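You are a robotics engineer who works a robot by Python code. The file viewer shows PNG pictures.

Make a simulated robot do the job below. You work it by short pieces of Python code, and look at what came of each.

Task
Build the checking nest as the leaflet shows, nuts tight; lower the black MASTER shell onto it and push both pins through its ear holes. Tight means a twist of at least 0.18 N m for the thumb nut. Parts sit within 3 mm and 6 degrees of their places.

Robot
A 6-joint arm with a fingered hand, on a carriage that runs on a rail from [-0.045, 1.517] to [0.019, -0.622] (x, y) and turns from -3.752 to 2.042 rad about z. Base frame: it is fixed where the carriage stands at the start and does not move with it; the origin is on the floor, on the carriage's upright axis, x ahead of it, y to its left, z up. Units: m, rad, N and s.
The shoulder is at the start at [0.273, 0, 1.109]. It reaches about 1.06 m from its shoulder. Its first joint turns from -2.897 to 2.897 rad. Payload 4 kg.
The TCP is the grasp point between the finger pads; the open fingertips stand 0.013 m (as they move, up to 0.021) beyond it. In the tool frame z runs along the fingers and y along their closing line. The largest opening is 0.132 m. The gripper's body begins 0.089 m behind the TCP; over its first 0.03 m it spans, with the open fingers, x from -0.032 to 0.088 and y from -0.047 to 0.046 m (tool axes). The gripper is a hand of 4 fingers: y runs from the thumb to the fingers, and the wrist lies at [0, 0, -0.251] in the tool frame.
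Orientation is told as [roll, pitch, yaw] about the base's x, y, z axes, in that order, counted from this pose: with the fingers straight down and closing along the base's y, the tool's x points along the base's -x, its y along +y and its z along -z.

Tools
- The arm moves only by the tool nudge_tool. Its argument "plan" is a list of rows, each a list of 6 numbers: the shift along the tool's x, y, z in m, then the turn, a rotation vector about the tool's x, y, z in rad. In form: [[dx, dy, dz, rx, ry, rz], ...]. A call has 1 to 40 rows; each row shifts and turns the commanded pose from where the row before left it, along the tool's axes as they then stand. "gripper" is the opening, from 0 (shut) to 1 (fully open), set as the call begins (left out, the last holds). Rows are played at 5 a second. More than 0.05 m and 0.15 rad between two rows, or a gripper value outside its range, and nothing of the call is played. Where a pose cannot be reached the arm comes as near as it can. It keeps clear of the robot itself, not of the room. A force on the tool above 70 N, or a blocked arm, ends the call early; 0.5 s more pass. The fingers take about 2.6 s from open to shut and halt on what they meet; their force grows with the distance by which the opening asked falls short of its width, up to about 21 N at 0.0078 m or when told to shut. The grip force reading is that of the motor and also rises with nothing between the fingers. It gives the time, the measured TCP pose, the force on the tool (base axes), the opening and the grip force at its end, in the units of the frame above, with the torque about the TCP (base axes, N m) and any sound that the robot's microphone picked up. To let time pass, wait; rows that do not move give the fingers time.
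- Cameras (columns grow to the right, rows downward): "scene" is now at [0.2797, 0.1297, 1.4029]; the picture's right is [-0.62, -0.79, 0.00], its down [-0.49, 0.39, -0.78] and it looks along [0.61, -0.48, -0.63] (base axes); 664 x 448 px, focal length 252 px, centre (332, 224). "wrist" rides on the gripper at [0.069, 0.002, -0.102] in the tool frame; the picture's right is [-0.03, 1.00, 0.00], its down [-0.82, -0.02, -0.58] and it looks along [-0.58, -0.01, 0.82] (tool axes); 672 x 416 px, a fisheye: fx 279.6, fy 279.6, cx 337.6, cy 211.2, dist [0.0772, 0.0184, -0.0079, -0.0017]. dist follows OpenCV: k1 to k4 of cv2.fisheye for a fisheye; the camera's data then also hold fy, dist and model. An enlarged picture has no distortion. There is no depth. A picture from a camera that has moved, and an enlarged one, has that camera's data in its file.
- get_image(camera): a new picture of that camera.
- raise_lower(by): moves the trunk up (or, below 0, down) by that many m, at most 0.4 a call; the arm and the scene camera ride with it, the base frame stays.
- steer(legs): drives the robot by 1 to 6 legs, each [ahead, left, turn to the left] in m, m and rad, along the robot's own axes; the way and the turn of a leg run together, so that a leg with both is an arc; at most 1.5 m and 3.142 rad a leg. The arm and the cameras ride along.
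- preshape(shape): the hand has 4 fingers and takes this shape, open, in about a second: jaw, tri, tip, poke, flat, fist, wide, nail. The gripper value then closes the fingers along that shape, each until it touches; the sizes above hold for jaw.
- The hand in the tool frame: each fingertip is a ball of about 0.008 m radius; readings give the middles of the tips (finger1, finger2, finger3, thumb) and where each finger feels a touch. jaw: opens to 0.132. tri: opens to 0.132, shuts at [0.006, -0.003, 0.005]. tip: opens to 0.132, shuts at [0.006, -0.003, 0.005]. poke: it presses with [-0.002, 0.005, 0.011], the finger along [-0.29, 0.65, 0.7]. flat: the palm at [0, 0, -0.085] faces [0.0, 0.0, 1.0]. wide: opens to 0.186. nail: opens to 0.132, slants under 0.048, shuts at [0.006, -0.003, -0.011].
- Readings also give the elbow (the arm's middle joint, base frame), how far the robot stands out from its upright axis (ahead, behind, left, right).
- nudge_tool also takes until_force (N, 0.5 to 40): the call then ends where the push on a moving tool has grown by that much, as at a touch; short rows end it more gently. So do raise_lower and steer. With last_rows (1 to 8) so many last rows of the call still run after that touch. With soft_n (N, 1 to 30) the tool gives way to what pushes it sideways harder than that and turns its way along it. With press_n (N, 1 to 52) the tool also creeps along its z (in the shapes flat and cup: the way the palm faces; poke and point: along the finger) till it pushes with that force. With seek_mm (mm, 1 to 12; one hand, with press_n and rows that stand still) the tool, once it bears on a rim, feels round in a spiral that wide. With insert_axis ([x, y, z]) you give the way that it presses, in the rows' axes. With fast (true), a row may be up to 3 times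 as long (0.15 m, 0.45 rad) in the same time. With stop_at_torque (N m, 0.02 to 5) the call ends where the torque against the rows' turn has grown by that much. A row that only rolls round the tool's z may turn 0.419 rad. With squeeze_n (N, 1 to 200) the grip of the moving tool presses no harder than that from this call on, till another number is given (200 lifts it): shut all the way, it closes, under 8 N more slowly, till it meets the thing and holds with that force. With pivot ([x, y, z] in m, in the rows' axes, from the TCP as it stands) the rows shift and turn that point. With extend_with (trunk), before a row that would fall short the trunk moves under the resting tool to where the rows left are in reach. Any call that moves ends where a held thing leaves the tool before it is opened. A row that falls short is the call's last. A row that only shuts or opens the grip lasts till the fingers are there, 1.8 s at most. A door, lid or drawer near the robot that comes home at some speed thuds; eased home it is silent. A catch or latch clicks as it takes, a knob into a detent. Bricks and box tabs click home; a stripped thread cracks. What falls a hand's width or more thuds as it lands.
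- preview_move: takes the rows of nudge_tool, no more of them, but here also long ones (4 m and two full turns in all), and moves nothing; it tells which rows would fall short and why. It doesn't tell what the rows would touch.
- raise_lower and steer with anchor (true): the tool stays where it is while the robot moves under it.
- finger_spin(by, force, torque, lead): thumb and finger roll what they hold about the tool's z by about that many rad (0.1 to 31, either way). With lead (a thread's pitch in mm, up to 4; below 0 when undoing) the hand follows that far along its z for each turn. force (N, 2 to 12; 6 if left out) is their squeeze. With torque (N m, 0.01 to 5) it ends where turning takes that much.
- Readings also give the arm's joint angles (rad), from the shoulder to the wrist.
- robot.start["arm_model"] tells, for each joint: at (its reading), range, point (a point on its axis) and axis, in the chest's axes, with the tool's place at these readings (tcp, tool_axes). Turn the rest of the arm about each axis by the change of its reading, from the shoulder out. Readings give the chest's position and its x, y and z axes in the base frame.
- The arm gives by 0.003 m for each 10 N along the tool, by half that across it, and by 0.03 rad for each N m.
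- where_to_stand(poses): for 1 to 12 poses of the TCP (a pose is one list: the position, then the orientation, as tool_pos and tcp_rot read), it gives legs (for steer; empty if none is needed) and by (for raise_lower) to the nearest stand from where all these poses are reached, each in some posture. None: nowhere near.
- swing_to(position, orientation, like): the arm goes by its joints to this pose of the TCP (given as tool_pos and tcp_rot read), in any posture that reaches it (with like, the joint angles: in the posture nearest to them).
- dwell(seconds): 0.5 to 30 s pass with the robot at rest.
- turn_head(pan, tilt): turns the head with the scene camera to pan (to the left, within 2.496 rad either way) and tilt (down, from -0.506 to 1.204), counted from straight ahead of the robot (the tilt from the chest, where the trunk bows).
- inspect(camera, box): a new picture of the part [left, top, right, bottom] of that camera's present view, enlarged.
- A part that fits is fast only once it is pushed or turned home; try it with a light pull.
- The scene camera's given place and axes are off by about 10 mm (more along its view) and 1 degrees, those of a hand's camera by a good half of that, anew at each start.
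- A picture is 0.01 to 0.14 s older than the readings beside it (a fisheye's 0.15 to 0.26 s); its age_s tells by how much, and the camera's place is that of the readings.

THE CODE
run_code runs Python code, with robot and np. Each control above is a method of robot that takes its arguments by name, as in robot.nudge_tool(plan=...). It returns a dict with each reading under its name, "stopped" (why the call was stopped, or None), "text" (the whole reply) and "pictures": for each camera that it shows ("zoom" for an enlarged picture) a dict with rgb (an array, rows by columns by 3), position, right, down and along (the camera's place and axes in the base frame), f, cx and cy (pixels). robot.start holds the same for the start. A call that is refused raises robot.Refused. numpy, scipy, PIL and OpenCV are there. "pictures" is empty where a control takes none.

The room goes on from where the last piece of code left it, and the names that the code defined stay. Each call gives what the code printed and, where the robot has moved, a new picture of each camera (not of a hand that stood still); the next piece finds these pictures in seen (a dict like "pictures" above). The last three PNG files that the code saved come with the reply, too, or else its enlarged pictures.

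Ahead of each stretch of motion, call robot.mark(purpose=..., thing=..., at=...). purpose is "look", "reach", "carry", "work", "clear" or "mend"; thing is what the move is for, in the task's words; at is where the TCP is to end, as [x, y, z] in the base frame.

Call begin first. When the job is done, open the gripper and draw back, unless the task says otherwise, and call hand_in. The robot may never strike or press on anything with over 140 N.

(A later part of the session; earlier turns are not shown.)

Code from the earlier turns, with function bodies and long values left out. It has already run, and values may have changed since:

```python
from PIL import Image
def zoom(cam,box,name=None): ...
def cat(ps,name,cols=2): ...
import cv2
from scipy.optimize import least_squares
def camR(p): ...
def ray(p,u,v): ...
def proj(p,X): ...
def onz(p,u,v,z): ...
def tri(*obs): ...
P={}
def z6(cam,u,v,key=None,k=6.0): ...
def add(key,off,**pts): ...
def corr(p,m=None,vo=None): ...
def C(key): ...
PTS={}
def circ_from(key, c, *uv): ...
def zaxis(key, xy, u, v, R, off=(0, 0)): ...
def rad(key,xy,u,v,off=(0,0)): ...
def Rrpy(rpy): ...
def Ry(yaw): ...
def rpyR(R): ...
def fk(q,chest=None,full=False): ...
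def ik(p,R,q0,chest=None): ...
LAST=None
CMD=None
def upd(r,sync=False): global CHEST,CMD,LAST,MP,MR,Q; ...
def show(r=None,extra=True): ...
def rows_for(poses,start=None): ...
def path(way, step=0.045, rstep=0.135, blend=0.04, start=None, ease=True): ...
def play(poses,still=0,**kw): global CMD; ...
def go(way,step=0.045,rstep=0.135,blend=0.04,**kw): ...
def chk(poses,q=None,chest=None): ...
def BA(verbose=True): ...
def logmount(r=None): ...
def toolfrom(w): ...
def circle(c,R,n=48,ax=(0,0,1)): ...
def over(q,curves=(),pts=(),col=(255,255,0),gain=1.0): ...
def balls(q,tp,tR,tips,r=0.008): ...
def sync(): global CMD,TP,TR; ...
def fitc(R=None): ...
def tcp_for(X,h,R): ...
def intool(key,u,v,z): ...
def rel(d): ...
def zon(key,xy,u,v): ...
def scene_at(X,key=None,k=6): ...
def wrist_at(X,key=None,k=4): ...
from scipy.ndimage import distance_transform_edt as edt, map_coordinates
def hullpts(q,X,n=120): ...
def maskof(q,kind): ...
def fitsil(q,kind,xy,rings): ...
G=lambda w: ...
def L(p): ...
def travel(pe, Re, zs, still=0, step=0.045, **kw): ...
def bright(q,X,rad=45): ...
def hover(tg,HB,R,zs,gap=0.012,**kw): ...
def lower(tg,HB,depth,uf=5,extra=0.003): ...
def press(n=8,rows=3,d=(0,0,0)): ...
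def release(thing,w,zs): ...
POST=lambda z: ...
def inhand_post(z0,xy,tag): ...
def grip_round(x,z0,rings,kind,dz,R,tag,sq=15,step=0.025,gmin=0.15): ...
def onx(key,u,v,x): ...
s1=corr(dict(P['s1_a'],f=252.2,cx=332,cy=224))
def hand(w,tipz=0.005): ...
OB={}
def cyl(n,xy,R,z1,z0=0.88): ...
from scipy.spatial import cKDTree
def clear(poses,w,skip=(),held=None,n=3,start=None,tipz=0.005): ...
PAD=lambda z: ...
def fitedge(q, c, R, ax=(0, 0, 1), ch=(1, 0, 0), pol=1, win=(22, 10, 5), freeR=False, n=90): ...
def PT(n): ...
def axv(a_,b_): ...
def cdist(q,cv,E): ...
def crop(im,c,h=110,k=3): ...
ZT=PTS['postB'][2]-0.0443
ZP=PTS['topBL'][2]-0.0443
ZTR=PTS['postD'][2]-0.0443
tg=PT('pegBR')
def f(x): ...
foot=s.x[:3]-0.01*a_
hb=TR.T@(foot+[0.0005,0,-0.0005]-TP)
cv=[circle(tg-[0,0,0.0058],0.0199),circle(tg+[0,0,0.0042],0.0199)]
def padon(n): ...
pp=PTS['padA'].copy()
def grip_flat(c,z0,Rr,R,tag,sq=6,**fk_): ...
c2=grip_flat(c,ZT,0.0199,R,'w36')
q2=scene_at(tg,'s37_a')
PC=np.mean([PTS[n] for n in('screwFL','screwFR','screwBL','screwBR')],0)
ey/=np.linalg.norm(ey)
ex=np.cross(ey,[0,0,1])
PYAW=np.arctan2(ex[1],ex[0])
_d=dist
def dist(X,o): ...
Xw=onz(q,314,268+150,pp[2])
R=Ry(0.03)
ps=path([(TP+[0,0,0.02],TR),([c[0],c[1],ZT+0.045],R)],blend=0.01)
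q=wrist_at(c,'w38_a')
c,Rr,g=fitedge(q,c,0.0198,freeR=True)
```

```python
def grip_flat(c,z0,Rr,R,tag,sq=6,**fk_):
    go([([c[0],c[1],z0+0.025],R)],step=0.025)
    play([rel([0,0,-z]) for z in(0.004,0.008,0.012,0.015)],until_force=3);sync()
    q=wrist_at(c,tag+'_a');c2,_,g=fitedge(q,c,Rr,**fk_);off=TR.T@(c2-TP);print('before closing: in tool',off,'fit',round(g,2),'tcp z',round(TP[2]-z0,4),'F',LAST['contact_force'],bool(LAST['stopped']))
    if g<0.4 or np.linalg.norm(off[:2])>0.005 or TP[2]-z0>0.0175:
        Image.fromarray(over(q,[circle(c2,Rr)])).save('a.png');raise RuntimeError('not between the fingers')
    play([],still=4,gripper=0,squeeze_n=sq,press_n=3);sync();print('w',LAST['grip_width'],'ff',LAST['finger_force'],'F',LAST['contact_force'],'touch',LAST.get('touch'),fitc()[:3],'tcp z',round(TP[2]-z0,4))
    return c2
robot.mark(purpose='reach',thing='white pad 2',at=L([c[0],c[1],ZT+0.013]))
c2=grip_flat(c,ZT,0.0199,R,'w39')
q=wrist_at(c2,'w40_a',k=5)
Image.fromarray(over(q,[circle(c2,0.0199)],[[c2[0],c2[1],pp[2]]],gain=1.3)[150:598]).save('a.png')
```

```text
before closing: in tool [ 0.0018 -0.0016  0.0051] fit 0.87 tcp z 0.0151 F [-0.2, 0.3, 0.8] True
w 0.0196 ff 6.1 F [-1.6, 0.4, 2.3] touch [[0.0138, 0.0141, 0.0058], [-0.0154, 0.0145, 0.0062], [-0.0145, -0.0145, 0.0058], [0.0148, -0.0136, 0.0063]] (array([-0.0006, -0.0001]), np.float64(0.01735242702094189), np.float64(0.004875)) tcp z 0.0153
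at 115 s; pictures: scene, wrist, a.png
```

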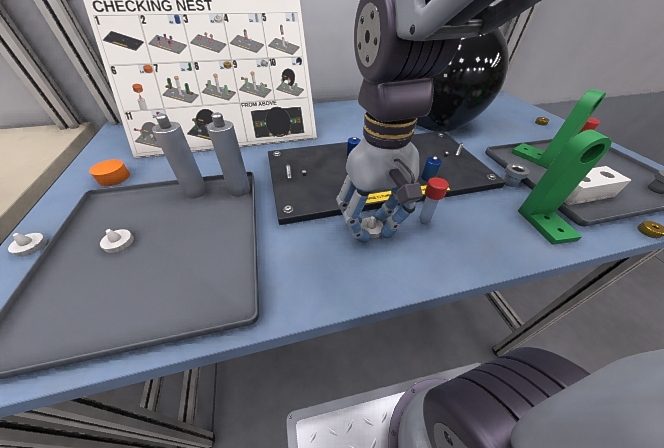

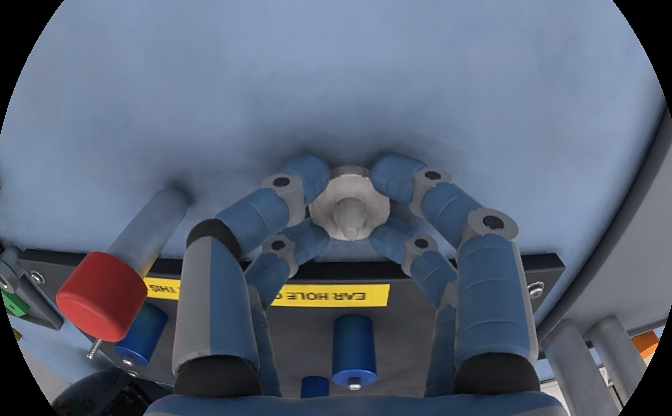

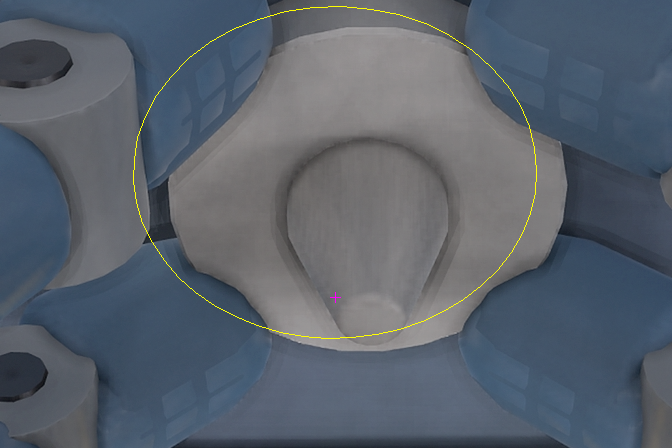

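```python
ZC=PTS['padA'][2]-ZT;print('cone height',ZC)
def inhand_pad(q,z0,uv):
    Xw=onz(q,*uv,z0+ZC);HT=TR.T@(Xw-TP);HB=TR.T@(np.array([Xw[0],Xw[1],z0])-TP);print('in hand',HT,HB);return HT,HB
HT,HB=inhand_pad(q,ZT,(372,469))
def fitarcs(q,xy,arcs,win=(20,9,5)):
    xy=np.array(xy[:2],float);d=q['position'][:2]-xy;a0=np.arctan2(d[1],d[0])
    for wn in win:
        D=[]
        for z,Rr,ha,ch,pol in arcs:
            t=a0+np.linspace(-ha,ha,31);B=np.stack([Rr*np.cos(t),Rr*np.sin(t),np.full(31,z)],1);im=cv2.GaussianBlur(q['rgb'].astype(np.float32)@np.array(ch,np.float32),(0,0),1.2)
            uv=proj(q,B+[*xy,0]);nr=np.gradient(uv,axis=0);nr=np.stack([nr[:,1],-nr[:,0]],1);nr/=np.linalg.norm(nr,axis=1)[:,None]
            if ((uv-proj(q,[*xy,z]))*nr).sum()<0: nr=-nr
            tt=np.arange(-wn,wn+.1,.5);S=uv[:,None]+nr[:,None]*tt[None,:,None];g=-pol*np.gradient(map_coordinates(im,[S[...,1]-.5,S[...,0]-.5],order=1,mode='nearest'),axis=1)
            D.append((B,S[np.arange(31),g.argmax(1)],nr))
        s=least_squares(lambda x:np.concatenate([((proj(q,B+[*x,0])-E)*nr).sum(1) for B,E,nr in D]),xy,loss='cauchy',f_scale=2,x_scale=.001,jac='3-point');xy=s.x
    return xy,float(np.mean(abs(s.fun)<2.5)),[B+[*xy,0] for B,E,nr in D]
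def look_pad(n,tag):
    tg=PT(n);q=wrist_at(TP+TR@np.array([0.003,0,0.012]),tag+'_a',k=4)
    xy,g,cv=fitarcs(q,tg,[(ZP,0.0136,1.1,(-1,0,1),1)]);print('post seen at',xy-tg[:2],g)
    q2=scene_at(tg,'s'+tag[1:]+'_a')
    cat([over(q,cv+[circle([*xy,ZP+0.0385],0.0136),circle(TP+TR@(HB-[0,0,0.01]),0.0199)],[TP+TR@HT],gain=1.5),cv2.resize(over(q2,[circle(TP+TR@HB,0.0199)],[tg,TP+TR@HT],gain=1.3)[60:330,197:467],(672,672))],'a.png');return xy
tg=PT('pegBL');R=Ry(0.0);del OB['padA'],OB['padA_c']
robot.mark(purpose='carry',thing='white pad 2',at=L(tcp_for(tg-[0,0,0.006],HB,R)))
pe=tcp_for(tg+[0,0,0.012],HB,R)
ps=path([([TP[0],TP[1],1.0],R),([pe[0],pe[1],1.0],R),(pe,R)],blend=0.025);chk(ps);print(clear(ps,0.02,skip=('pegBL',),start=tuple(CMD),held=[[0,0,0.0,0.02]]))
play(ps);sync();print('hover err',TP+TR@HB-tg,LAST['stopped'],LAST['grip_width'],LAST.get('touch'))
xy=look_pad('pegBL','w41')
```

```text
cone height 0.027175060231315773
in hand [-0.0003  0.001  -0.0118] [-0.0003  0.0012  0.0153]
n 9 worst 0.0 qmin [-0.1251 -0.26    1.6702 -0.0032  1.0472 -1.5506] qmax [-0.0159  0.2075  2.3153  0.0001  1.2893 -1.4525]
[('plate', 0.017), ('pin1', 0.021), ('pegBR_pad', 0.036)]
hover err [-0.0002 -0.0017  0.0108] None 0.0196 [[0.0141, 0.0132, 0.0065], [-0.0151, 0.0142, 0.0055], [-0.0154, -0.0144, 0.0056], [0.0156, -0.0114, 0.0044]]
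post seen at [-0.0025 -0.0015] 1.0
at 117 s; pictures: scene, wrist, a.png
```

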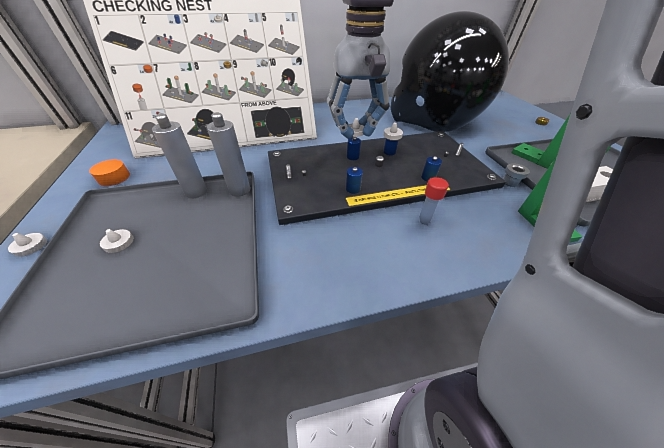

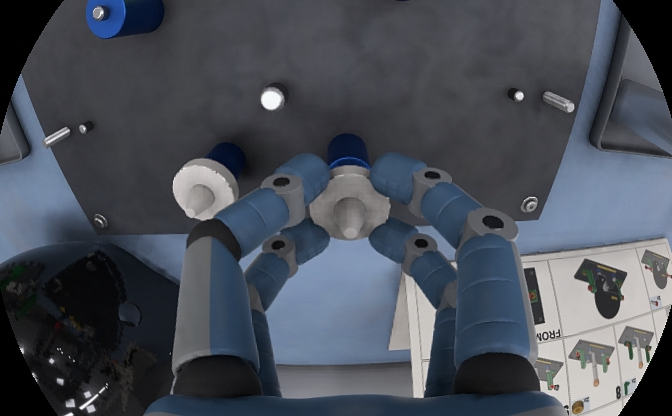

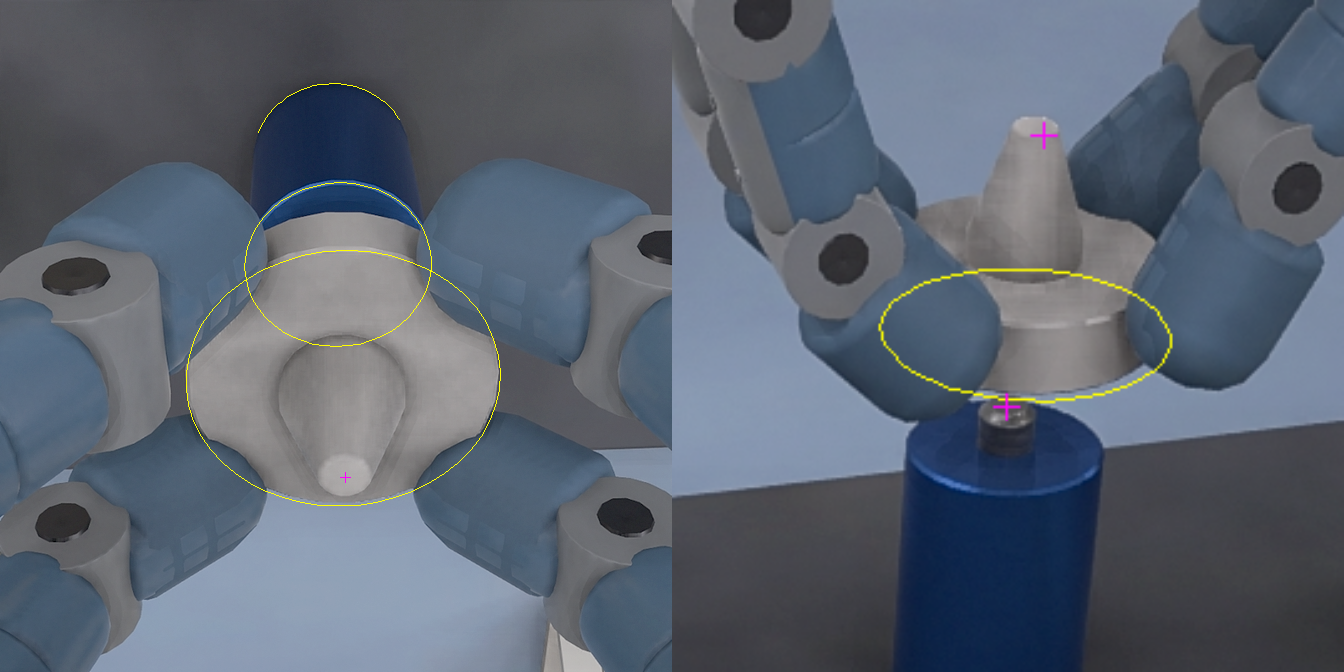

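```python
tg2=np.array([xy[0],xy[1],tg[2]])+[0.0003,0.0002,0]
robot.mark(purpose='work',thing='white pad 2',at=L(tcp_for(tg2-[0,0,0.006],HB,R)))
e=lower(tg2,HB,0.0058,uf=3.5,extra=0.004)
def seatview(tg,tag):
    q2=scene_at(tg,tag);cv=[circle(tg-[0,0,0.0058],0.0199),circle(tg+[0,0,0.0042],0.0199)]
    return cv2.resize(over(q2,cv,[tg+[0,0,ZC-0.0058]],gain=1.3)[110:320,212:452],(480,420))
Image.fromarray(seatview(tg,'s42_a')).save('a.png')
```

```text
lowered: foot vs peg top [-0.0008  0.0017 -0.0053] F [0.5, 0.0, 1.1] T [0.0, -0.05, 0.0] stop True []
at 118 s; pictures: scene, wrist, a.png
```

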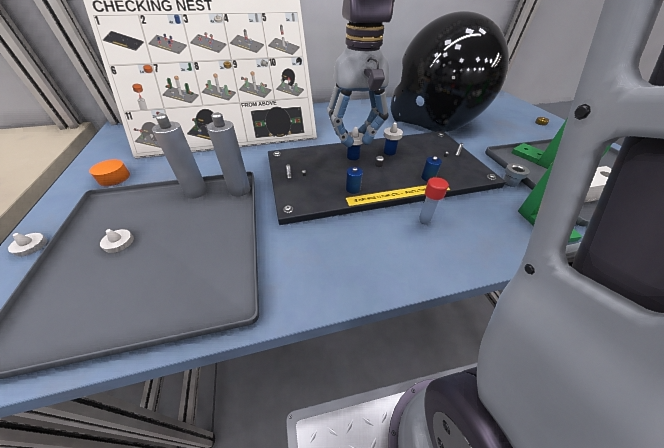

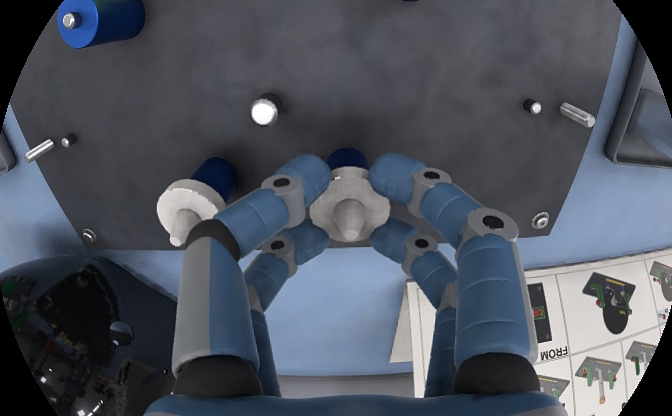

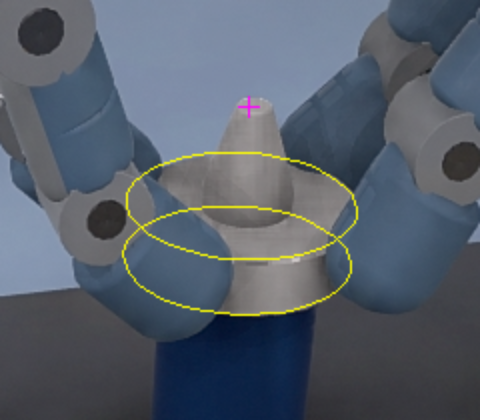

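```python
def rim(name,px):
    X=np.array([onz(s1,u,v,ZT+0.011) for u,v in px]);print(name,X[:,:2].round(3).tolist())
    OB[name]=('p',cKDTree(np.array([X[i]+(X[(i+1)%4]-X[i])*t-[0,0,dz] for i in range(4) for t in np.linspace(0,1,120) for dz in(0,0.005)])))
s1=corr(dict(P['s1_a'],f=252.2,cx=332,cy=224))
rim('trayL',[(104,382),(280,344),(270,227),(152,242)]);rim('trayR',[(445,204),(502,270),(601,247),(537,184)])
release('white pad 2',0.050,1.0);padon('pegBL')
pp=PTS['padC'].copy();R=Ry(-0.3);print(clear([(np.array([*pp[:2],ZTR+0.013]),R)],0.05,skip=('padC',)))
robot.mark(purpose='reach',thing='white pad 3',at=L([pp[0],pp[1],ZTR+0.015]))
ps=path([([TP[0],TP[1],1.01],TR),([0.66,-0.22,1.01],R),([0.655,-0.02,0.99],R),([pp[0],pp[1],0.97],R),([pp[0],pp[1],ZTR+0.055],R)],blend=0.025);chk(ps);cl=clear(ps,0.05,skip=('padC','pegBL'),start=tuple(CMD));print(cl);assert cl[0][1]>0.012
play(ps);sync()
q=wrist_at([pp[0],pp[1],ZTR+0.01],'w43_a');c,Rr,g=fitedge(q,[pp[0],pp[1],ZTR+0.010],0.0199,freeR=True);print(c-pp,Rr,g)
assert g>0.6 and np.linalg.norm((c-pp)[:2])<0.005
c2=grip_flat(c,ZTR,0.0199,R,'w44')
q=wrist_at(c2+[0,0,0.008],'w45_a',k=5)
Image.fromarray(over(q,[circle(c2,0.0199)],[[c2[0],c2[1],pp[2]]],gain=1.3)[150:598]).save('a.png')
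```

```text
trayL [[0.499, 0.127], [0.497, -0.173], [0.815, -0.17], [0.824, 0.131]]
trayR [[0.802, -0.7], [0.553, -0.707], [0.56, -1.013], [0.832, -1.063]]
[('trayL', 0.034), ('padD', 0.06), ('padD_c', 0.067)]
n 14 worst 0.0 qmin [-0.8987 -0.0831  1.543   0.0001  1.2123 -1.5569] qmax [-0.0129  0.3528  1.9354  0.0078  1.3237 -0.3678]
[('pegBR_pad', 0.014), ('pegBR_cone', 0.02), ('pegBR', 0.021)]
[-0.0034  0.0022 -0.017 ] 0.019188496584434653 0.9888888888888889
before closing: in tool [-0.0011 -0.0013  0.0042] fit 0.82 tcp z 0.0142 F [-0.3, 0.0, 1.3] True
w 0.0201 ff 6.2 F [0.1, -0.5, 3.8] touch [[0.0143, 0.012, 0.0054], [-0.0133, 0.0154, 0.0053], [-0.0154, -0.0146, 0.006], [0.0149, -0.0122, 0.0055]] (array([-0.0011, -0.0002]), np.float64(0.017269558016271766), np.float64(0.005125)) tcp z 0.0139
at 128 s; pictures: scene, wrist, a.png
```

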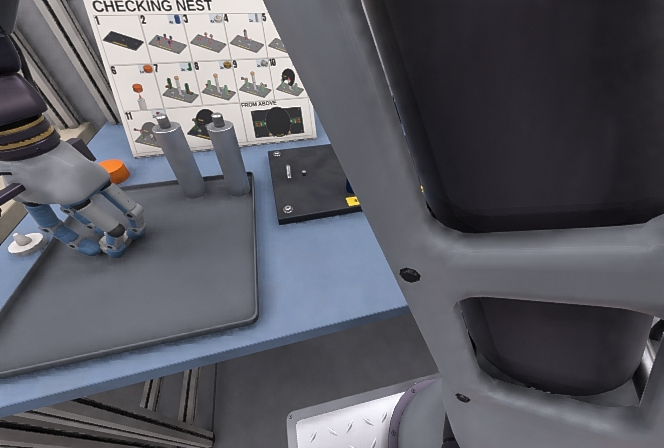

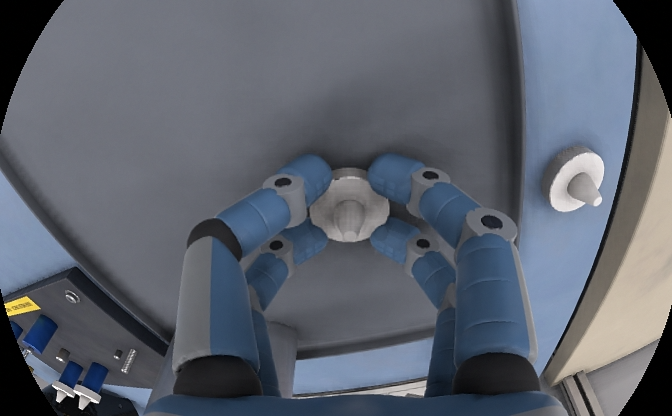

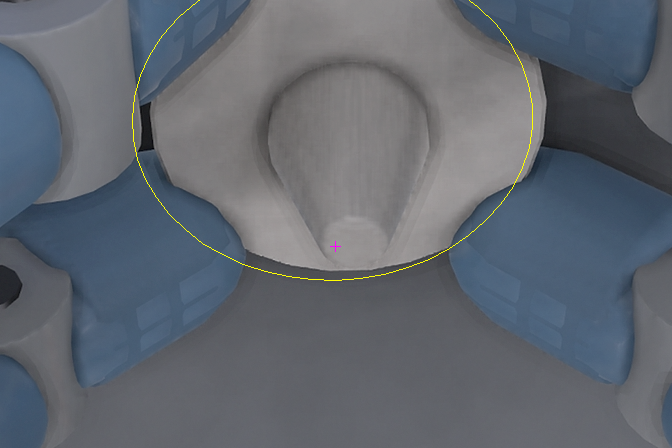

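```python
HT=intool('w45_a',354,392,-0.0118);HB=np.array([HT[0],HT[1],0.0153]);print(HT)
tg=PT('pegFR');R=Ry(-0.3);del OB['padC'],OB['padC_c']
robot.mark(purpose='carry',thing='white pad 3',at=L(tcp_for(tg-[0,0,0.006],HB,R)))
pe=tcp_for(tg+[0,0,0.012],HB,R)
ps=path([([TP[0],TP[1],0.96],R),([0.655,-0.10,1.005],R),([0.68,-0.35,1.01],R),([pe[0],pe[1],1.01],R),(pe,R)],blend=0.025);chk(ps);cl=clear(ps,0.02,skip=('pegFR',),start=tuple(CMD),held=[[0,0,0.0,0.02]]);print(cl);assert cl[0][1]>0.012
play(ps);sync();print('hover err',TP+TR@HB-tg,LAST['stopped'],LAST['grip_width'],LAST.get('touch'))
xy=look_pad('pegFR','w46')
```

```text
[-0.0016  0.0009 -0.0118]
n 16 worst 0.0 qmin [-0.906  -0.1421  1.5684 -0.0005  1.1669 -1.5607] qmax [ 0.2942  0.362   1.9907  0.0002  1.2928 -0.3592]
[('trayL', 0.044), ('colA', 0.048), ('pin1', 0.052)]
hover err [ 0.0012 -0.0004  0.0116] None 0.0194 [[0.0137, 0.0115, 0.0048], [-0.0152, 0.0152, 0.0044], [-0.0148, -0.0149, 0.0049], [0.0143, -0.0112, 0.0051]]
post seen at [-0.0016 -0.0002] 1.0
at 131 s; pictures: scene, wrist, a.png
```

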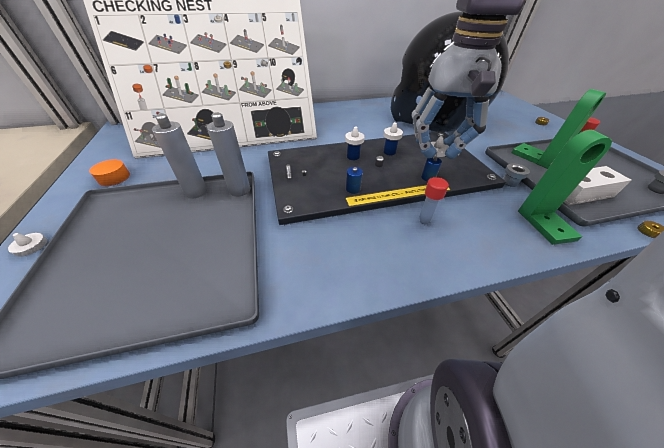

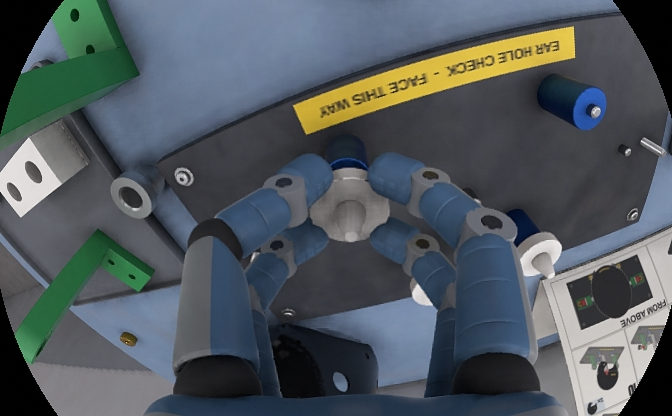

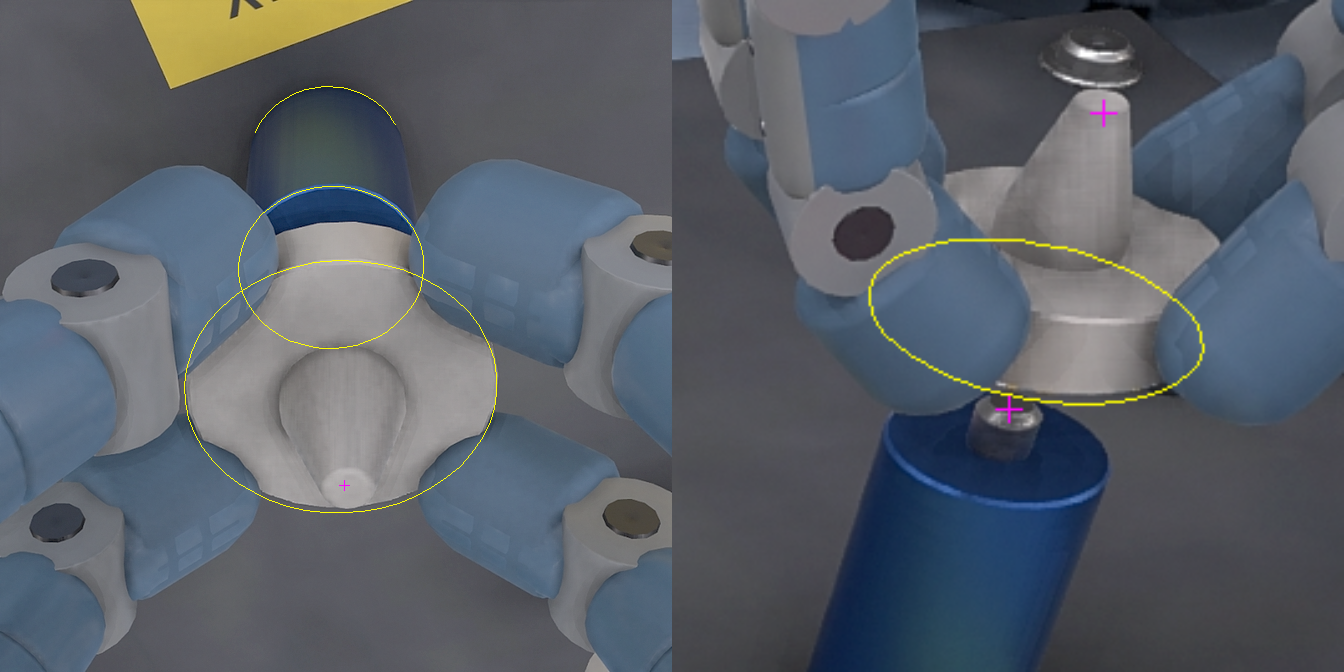

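```python
tg2=np.array([xy[0],xy[1],tg[2]])+[0.0003,0.0,0]
robot.mark(purpose='work',thing='white pad 3',at=L(tcp_for(tg2-[0,0,0.006],HB,R)))
e=lower(tg2,HB,0.0058,uf=3.5,extra=0.004)
im0=seatview(tg,'s47_a');Image.fromarray(im0).save('a.png')
assert e[2]<-0.004
release('white pad 3',0.050,1.0);padon('pegFR')
pp=PTS['padD'].copy();R=Ry(-1.57);print(clear([(np.array([*pp[:2],ZT+0.014]),R)],0.05,skip=('padD',)))
robot.mark(purpose='reach',thing='white pad 4',at=L([pp[0],pp[1],ZT+0.015]))
ps=path([([TP[0],TP[1],1.01],TR),([0.655,-0.25,1.01],Ry(-0.7)),([0.655,0.0,1.0],Ry(-1.3)),([pp[0],pp[1],0.975],R),([pp[0],pp[1],ZT+0.055],R)],blend=0.025);chk(ps);cl=clear(ps,0.05,skip=('padD','pegFR'),start=tuple(CMD));print(cl);assert cl[0][1]>0.012
play(ps);sync()
q=wrist_at([pp[0],pp[1],ZT+0.01],'w48_a');c,Rr,g=fitedge(q,[pp[0],pp[1],ZT+0.010],0.0199,freeR=True);print(c-pp,Rr,g)
assert g>0.6 and np.linalg.norm((c-pp)[:2])<0.006
c2=grip_flat(c,ZT,0.0199,R,'w49')
q=wrist_at(c2+[0,0,0.008],'w50_a',k=5)
cat([over(q,[circle(c2,0.0199)],[[c2[0],c2[1],pp[2]]],gain=1.3)[150:598],im0],'a.png')
```

```text
lowered: foot vs peg top [-0.0014  0.0009 -0.0011] F [0.3, -1.3, 0.3] T [-0.03, 0.0, 0.0] stop True []
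Traceback (most recent call last):
  File "code60", line 6, in <module>
    assert e[2]<-0.004
           ^^^^^^^^^^^
AssertionError
at 133 s; pictures: scene, wrist, a.png
```

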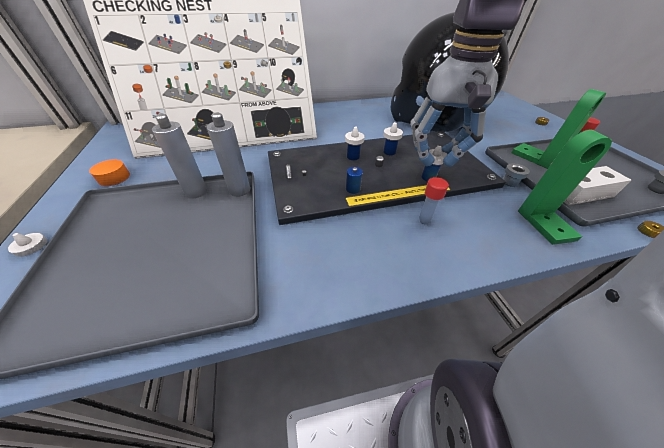

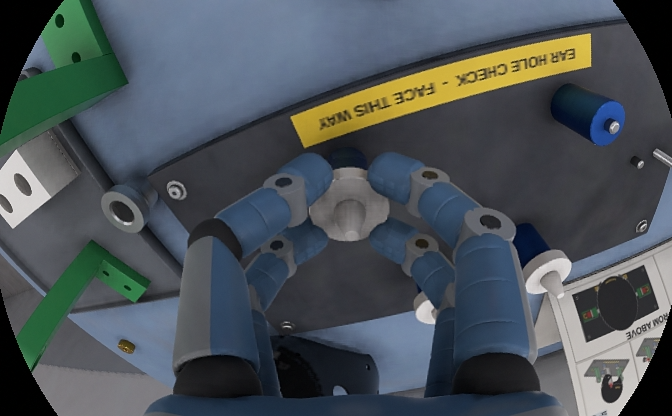

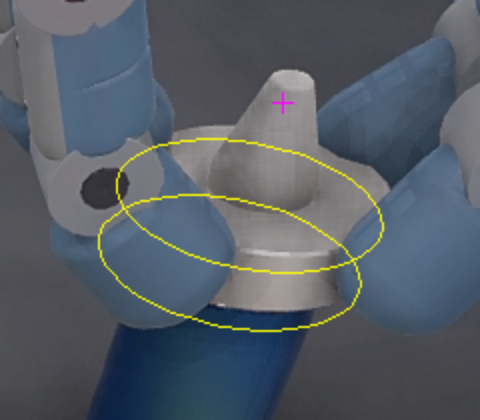

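```python
play([rel([0.0011,-0.0009,0]),rel([0.0011,-0.0009,-0.003]),rel([0.0011,-0.0009,-0.006]),rel([0.0011,-0.0009,-0.008])],until_force=3.5);sync();e=TP+TR@HB-tg2;print(e,LAST['contact_force'],bool(LAST['stopped']))
im0=seatview(tg,'s47_a');Image.fromarray(im0).save('a.png')
```

```text
[ 0.0001  0.     -0.0049] [1.0, 0.1, 1.8] True
at 134 s; pictures: scene, wrist, a.png
```

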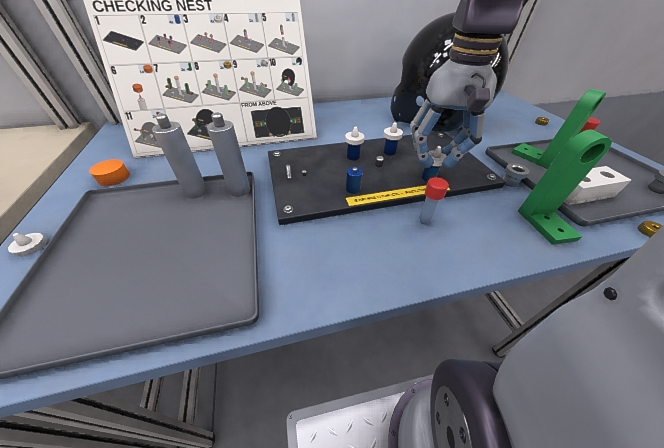

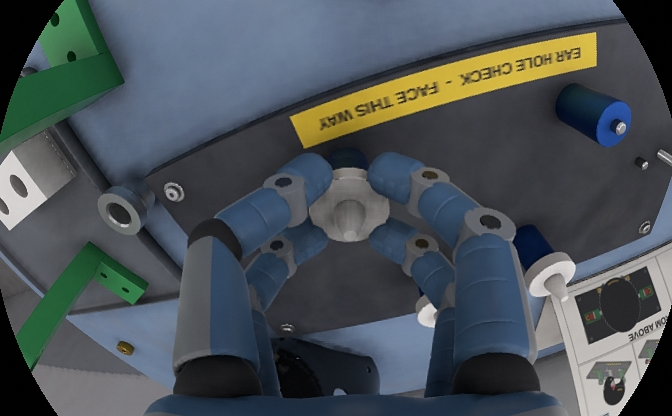

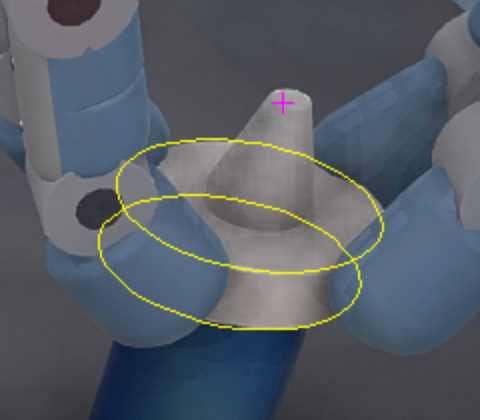

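```python
release('white pad 3',0.050,1.0);padon('pegFR')
pp=PTS['padD'].copy();R=Ry(-1.57);print(clear([(np.array([*pp[:2],ZT+0.014]),R)],0.05,skip=('padD',)))
robot.mark(purpose='reach',thing='white pad 4',at=L([pp[0],pp[1],ZT+0.015]))
ps=path([([TP[0],TP[1],1.01],TR),([0.655,-0.25,1.01],Ry(-0.6)),([0.65,0.0,1.0],Ry(-1.1)),([pp[0],pp[1],0.975],R),([pp[0],pp[1],ZT+0.055],R)],blend=0.025);chk(ps);cl=clear(ps,0.05,skip=('padD','pegFR'),start=tuple(CMD));print(cl);assert cl[0][1]>0.012
play(ps);sync()
q=wrist_at([pp[0],pp[1],ZT+0.01],'w48_a');c,Rr,g=fitedge(q,[pp[0],pp[1],ZT+0.010],0.0199,freeR=True);print(c-pp,Rr,g)
assert g>0.6 and np.linalg.norm((c-pp)[:2])<0.006
c2=grip_flat(c,ZT,0.0199,R,'w49')
q=wrist_at(c2+[0,0,0.008],'w50_a',k=5)
Image.fromarray(over(q,[circle(c2,0.0199)],[[c2[0],c2[1],pp[2]]],gain=1.3)[150:598]).save('a.png')
```

```text
[('trayL', 0.013), ('cap', 0.09), ('colB', 0.169)]
n 19 worst 0.0 qmin [-0.9917 -0.1534  1.0159  0.0001  1.195  -1.5588] qmax [0.2953 0.6705 2.0011 0.0017 1.4581 0.9953]
[('trayL', 0.036), ('colA', 0.038), ('plate', 0.04)]
[ 0.001   0.0029 -0.0171] 0.019257296012278217 1.0
before closing: in tool [0.0012 0.0015 0.0045] fit 0.7 tcp z 0.0145 F [0.2, -0.1, 0.9] True
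w 0.0224 ff 6.2 F [-0.1, -0.6, 2.9] touch [[0.0155, 0.0132, 0.005], [-0.0145, 0.0155, 0.0052], [-0.0163, -0.0151, 0.0075], [0.0134, -0.0134, 0.0045]] (array([-0.0004, -0.0004]), np.float64(0.017088684472881765), np.float64(0.004725)) tcp z 0.0147
at 145 s; pictures: scene, wrist, a.png
```

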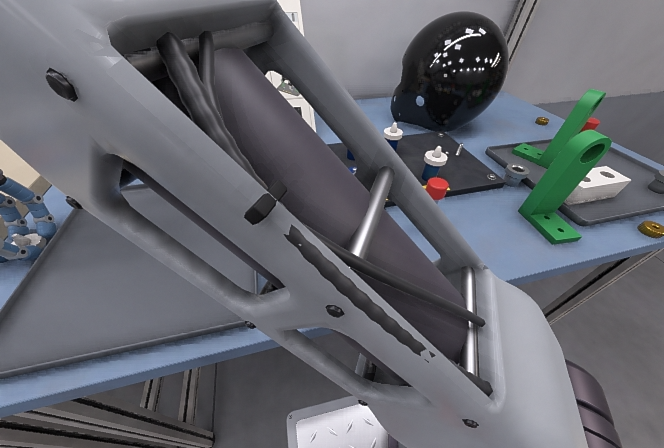

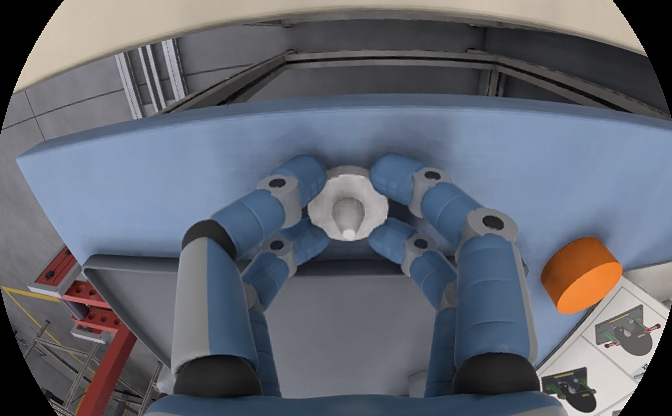

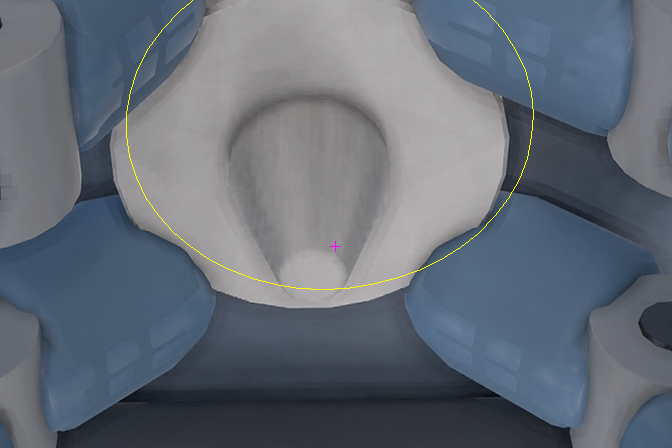

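```python
qc=wrist_at([0.871,0.110,0.9],'w50_b',k=4)
HT=intool('w50_a',313,274+150,-0.0118);HB=np.array([HT[0],HT[1],0.0153]);print(HT)
tg=PT('pegFL');R=Ry(-1.2);del OB['padD'],OB['padD_c']
robot.mark(purpose='carry',thing='white pad 4',at=L(tcp_for(tg-[0,0,0.006],HB,R)))
pe=tcp_for(tg+[0,0,0.012],HB,R)
ps=path([([TP[0],TP[1],0.96],TR),([0.645,0.0,1.0],R),([0.645,-0.22,1.0],R),([pe[0],pe[1],1.0],R),(pe,R)],blend=0.025);chk(ps);cl=clear(ps[1:],0.02,skip=('pegFL',),held=[[0,0,0.0,0.02]]);print(cl);assert cl[0][1]>0.012
play(ps);sync();print('hover err',TP+TR@HB-tg,LAST['stopped'],LAST['grip_width'],LAST.get('touch'))
xy=look_pad('pegFL','w51')
```

```text
[-0.0002  0.0003 -0.0118]
n 16 worst 0.0 qmin [-0.994  -0.1214  1.0635 -0.      1.1761 -0.2573] qmax [-0.1091  0.6686  2.0064  0.0008  1.4379  0.9958]
[('colA', 0.046), ('plate', 0.052), ('trayL', 0.054)]
hover err [-0.0006 -0.0006  0.0073] None 0.0225 [[0.0151, 0.0135, 0.0049], [-0.0138, 0.0142, 0.0053], [-0.0154, -0.0135, 0.0054], [0.0143, -0.0138, 0.0044]]
post seen at [-0.0007 -0.0001] 1.0
at 149 s; pictures: scene, wrist, a.png
```

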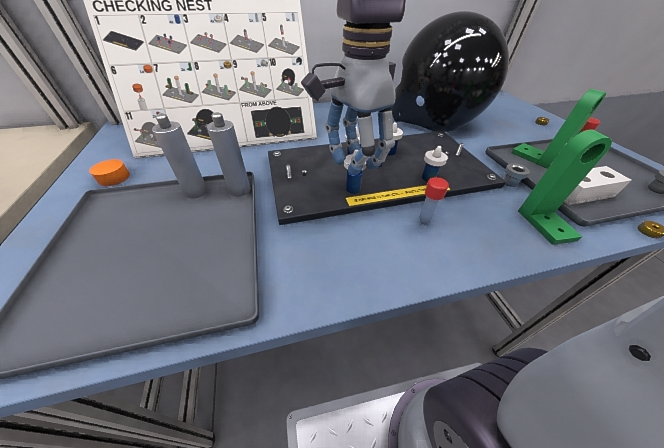

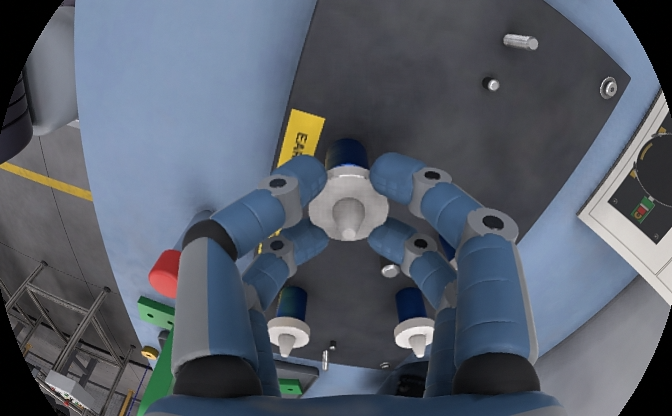

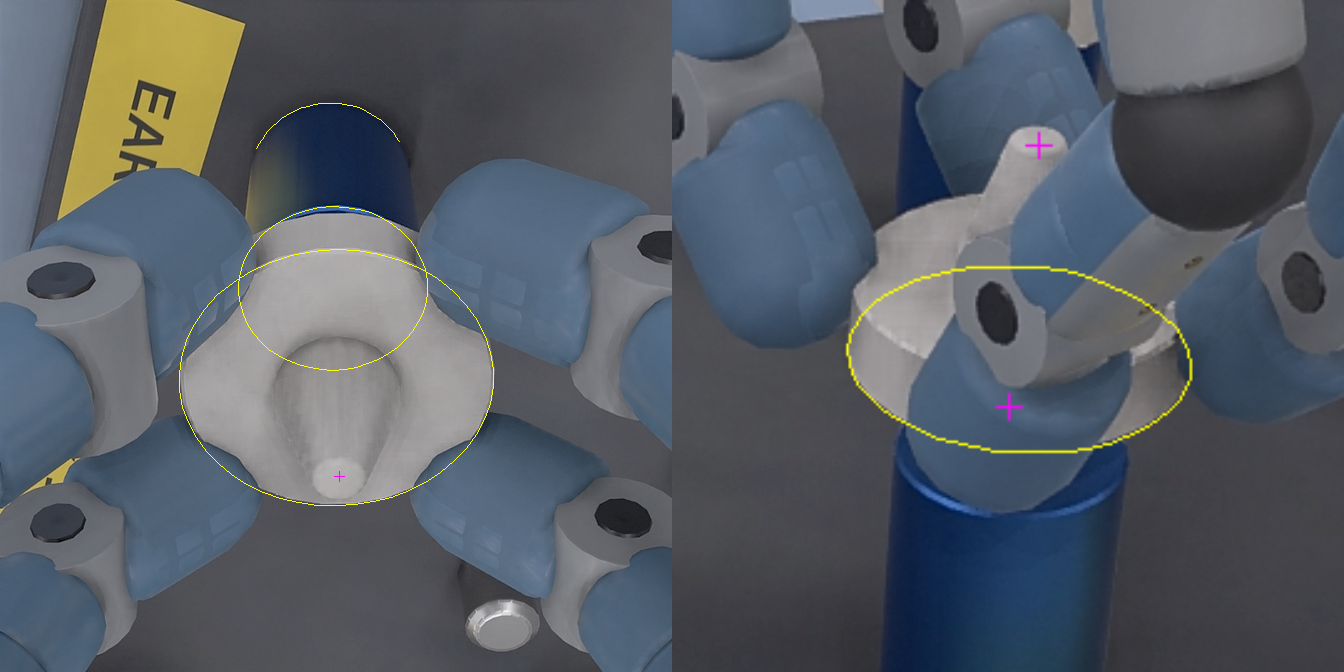

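```python
tg2=np.array([xy[0],xy[1],tg[2]])+[0.0005,-0.0003,0]
robot.mark(purpose='work',thing='white pad 4',at=L(tcp_for(tg2-[0,0,0.006],HB,R)))
e=lower(tg2,HB,0.0058,uf=3.5,extra=0.004)
im0=seatview(tg,'s52_a');Image.fromarray(im0).save('a.png')
assert e[2]<-0.004
release('white pad 4',0.052,1.06);padon('pegFL')
pc=PTS['colA'].copy();R=Ry(-1.57);print(pc,pc[2]-ZTR)
HC=0.127;zg=ZTR+HC-0.018
robot.mark(purpose='reach',thing='column 1',at=L([pc[0],pc[1],zg]))
ps=path([([TP[0],TP[1],1.03],TR),([0.75,-0.25,1.07],R),([pc[0],pc[1],1.065],R),([pc[0],pc[1],pc[2]+0.022],R)],blend=0.02);chk(ps);cl=clear(ps,0.052,skip=('pegFL',));print(cl);assert cl[0][1]>0.005
play(ps);sync()
q=wrist_at([pc[0],pc[1],ZTR+HC],'w53_a');c,Rr,g=fitedge(q,[pc[0],pc[1],ZTR+HC],0.0195,freeR=True,pol=0);print(c-pc,Rr,g)
cat([over(q,[circle(c,Rr),circle([c[0],c[1],ZTR],Rr)],[[c[0],c[1],pc[2]]],gain=1.2)[:560],over(scene_at(PTS['center']+[-0.02,0,0.03],'s53_a',k=5),[circle([*PTS[n][:2],ZP+0.0485],0.0199) for n in('pegBL','pegBR','pegFL','pegFR')],gain=1.2)],'a.png')
```

```text
lowered: foot vs peg top [ 0.0005  0.0012 -0.0053] F [-0.5, -1.1, 1.7] T [-0.03, -0.03, -0.01] stop True []
[ 0.7721 -0.1404  1.0277] 0.1439341403120128
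n 9 worst 0.0 qmin [-0.5188 -0.0624  1.4561  0.0001  1.19   -0.2568] qmax [-0.1095  0.2168  1.9951  0.0027  1.4814  0.5222]
[('colA', 0.014), ('colB', 0.042), ('pegBL_pad', 0.05)]
[-0.0002 -0.0004 -0.0169] 0.019487816998491635 0.9555555555555556
at 154 s; pictures: scene, wrist, a.png
```

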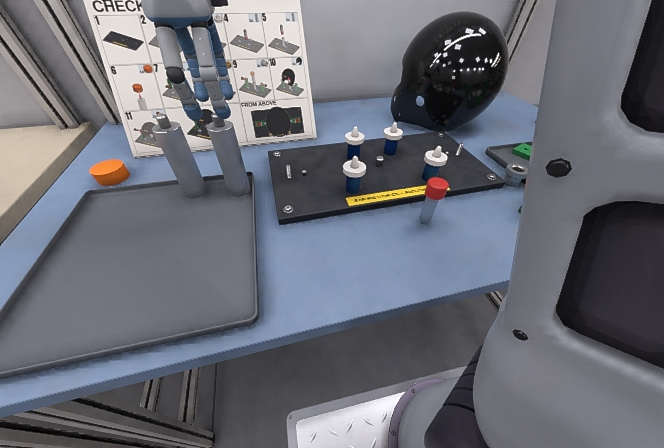

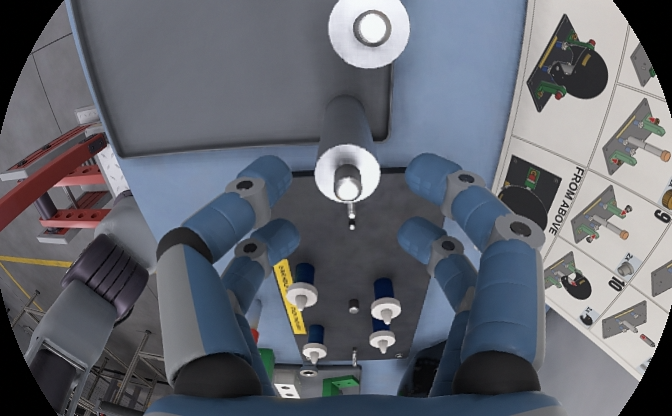

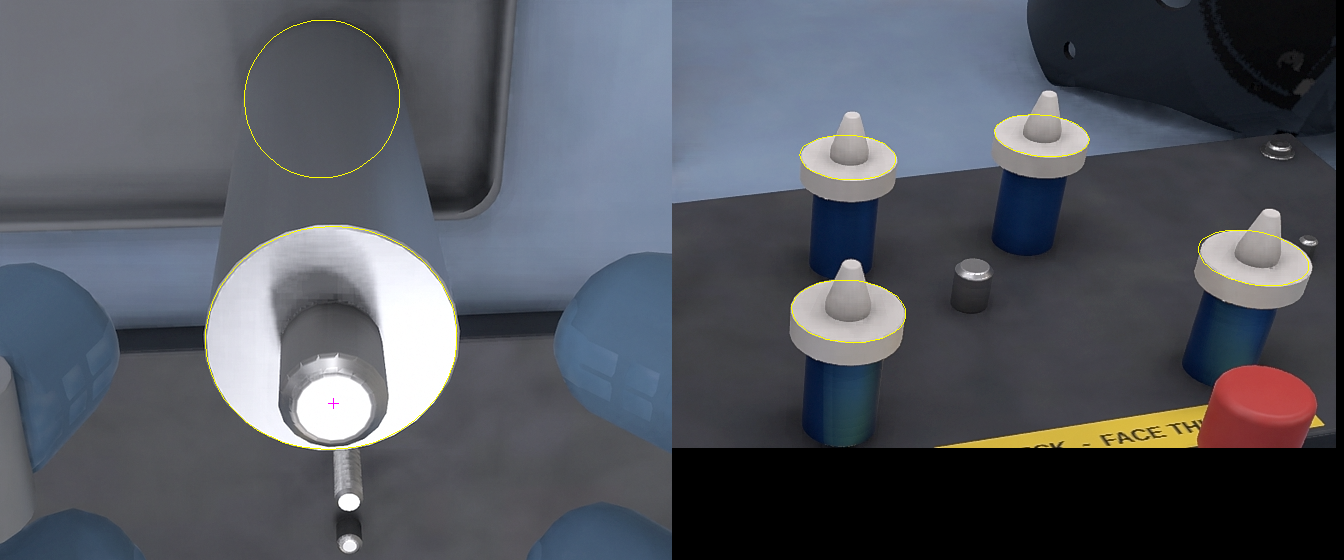

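```python
a1=z6('wrist',567,65,k=4);a2=z6('wrist',598,215,k=5);a3=z6('wrist',640,135,k=6);a4=z6('wrist',600,290,k=5)
cat([np.rot90(x_['rgb'],1) for x_ in(a1,a2,a3,a4)],'b.png')
def grip_col(c,z0,R,tag):
    go([([c[0],c[1],z0+HC-0.018],R)],step=0.025);sync()
    q=wrist_at([c[0],c[1],z0+HC-0.005],tag+'_a',k=3);c2,_,g=fitedge(q,c,0.0195,pol=0);off=TR.T@(c2-TP);print('before closing',off,g)
    if g<0.4 or np.linalg.norm(off[:2])>0.005:
        Image.fromarray(over(q,[circle(c2,0.0195)])).save('a.png');raise RuntimeError('not between the fingers')
    play([],still=1,gripper=0,squeeze_n=200);sync();print('w',LAST['grip_width'],'ff',LAST['finger_force'],'F',LAST['contact_force'],'touch',LAST.get('touch'),fitc()[:3])
    q=wrist_at([c[0],c[1],z0+HC-0.005],tag+'b_a',k=3);c3,_,g=fitedge(q,c2,0.0195,pol=0);HT=TR.T@(c3-TP);print('in hand',HT,g)
    Image.fromarray(over(q,[circle(c3,0.0195),circle([c3[0],c3[1],z0],0.0195)],[c3+[0,0,0.017]],gain=1.2)[50:600]).save('a.png')
    return HT,TR.T@(np.array([c3[0],c3[1],z0])-TP)
HT,HB=grip_col(c,ZTR,R,'w54')
```

```text
before closing [ 0.0002  0.0006 -0.0181] 0.8111111111111111
w 0.0202 ff 16.9 F [-0.3, -0.4, 0.1] touch [[0.0137, 0.0104, 0.0041], [-0.0149, 0.0122, 0.0051], [-0.0152, -0.015, 0.0051], [0.0156, -0.012, 0.0042]] (array([-0.0011, -0.0009]), np.float64(0.01713168381576216), np.float64(0.0043))
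in hand [ 0.0001 -0.0008 -0.0185] 0.7444444444444445
at 157 s; pictures: scene, wrist, b.png, a.png
```

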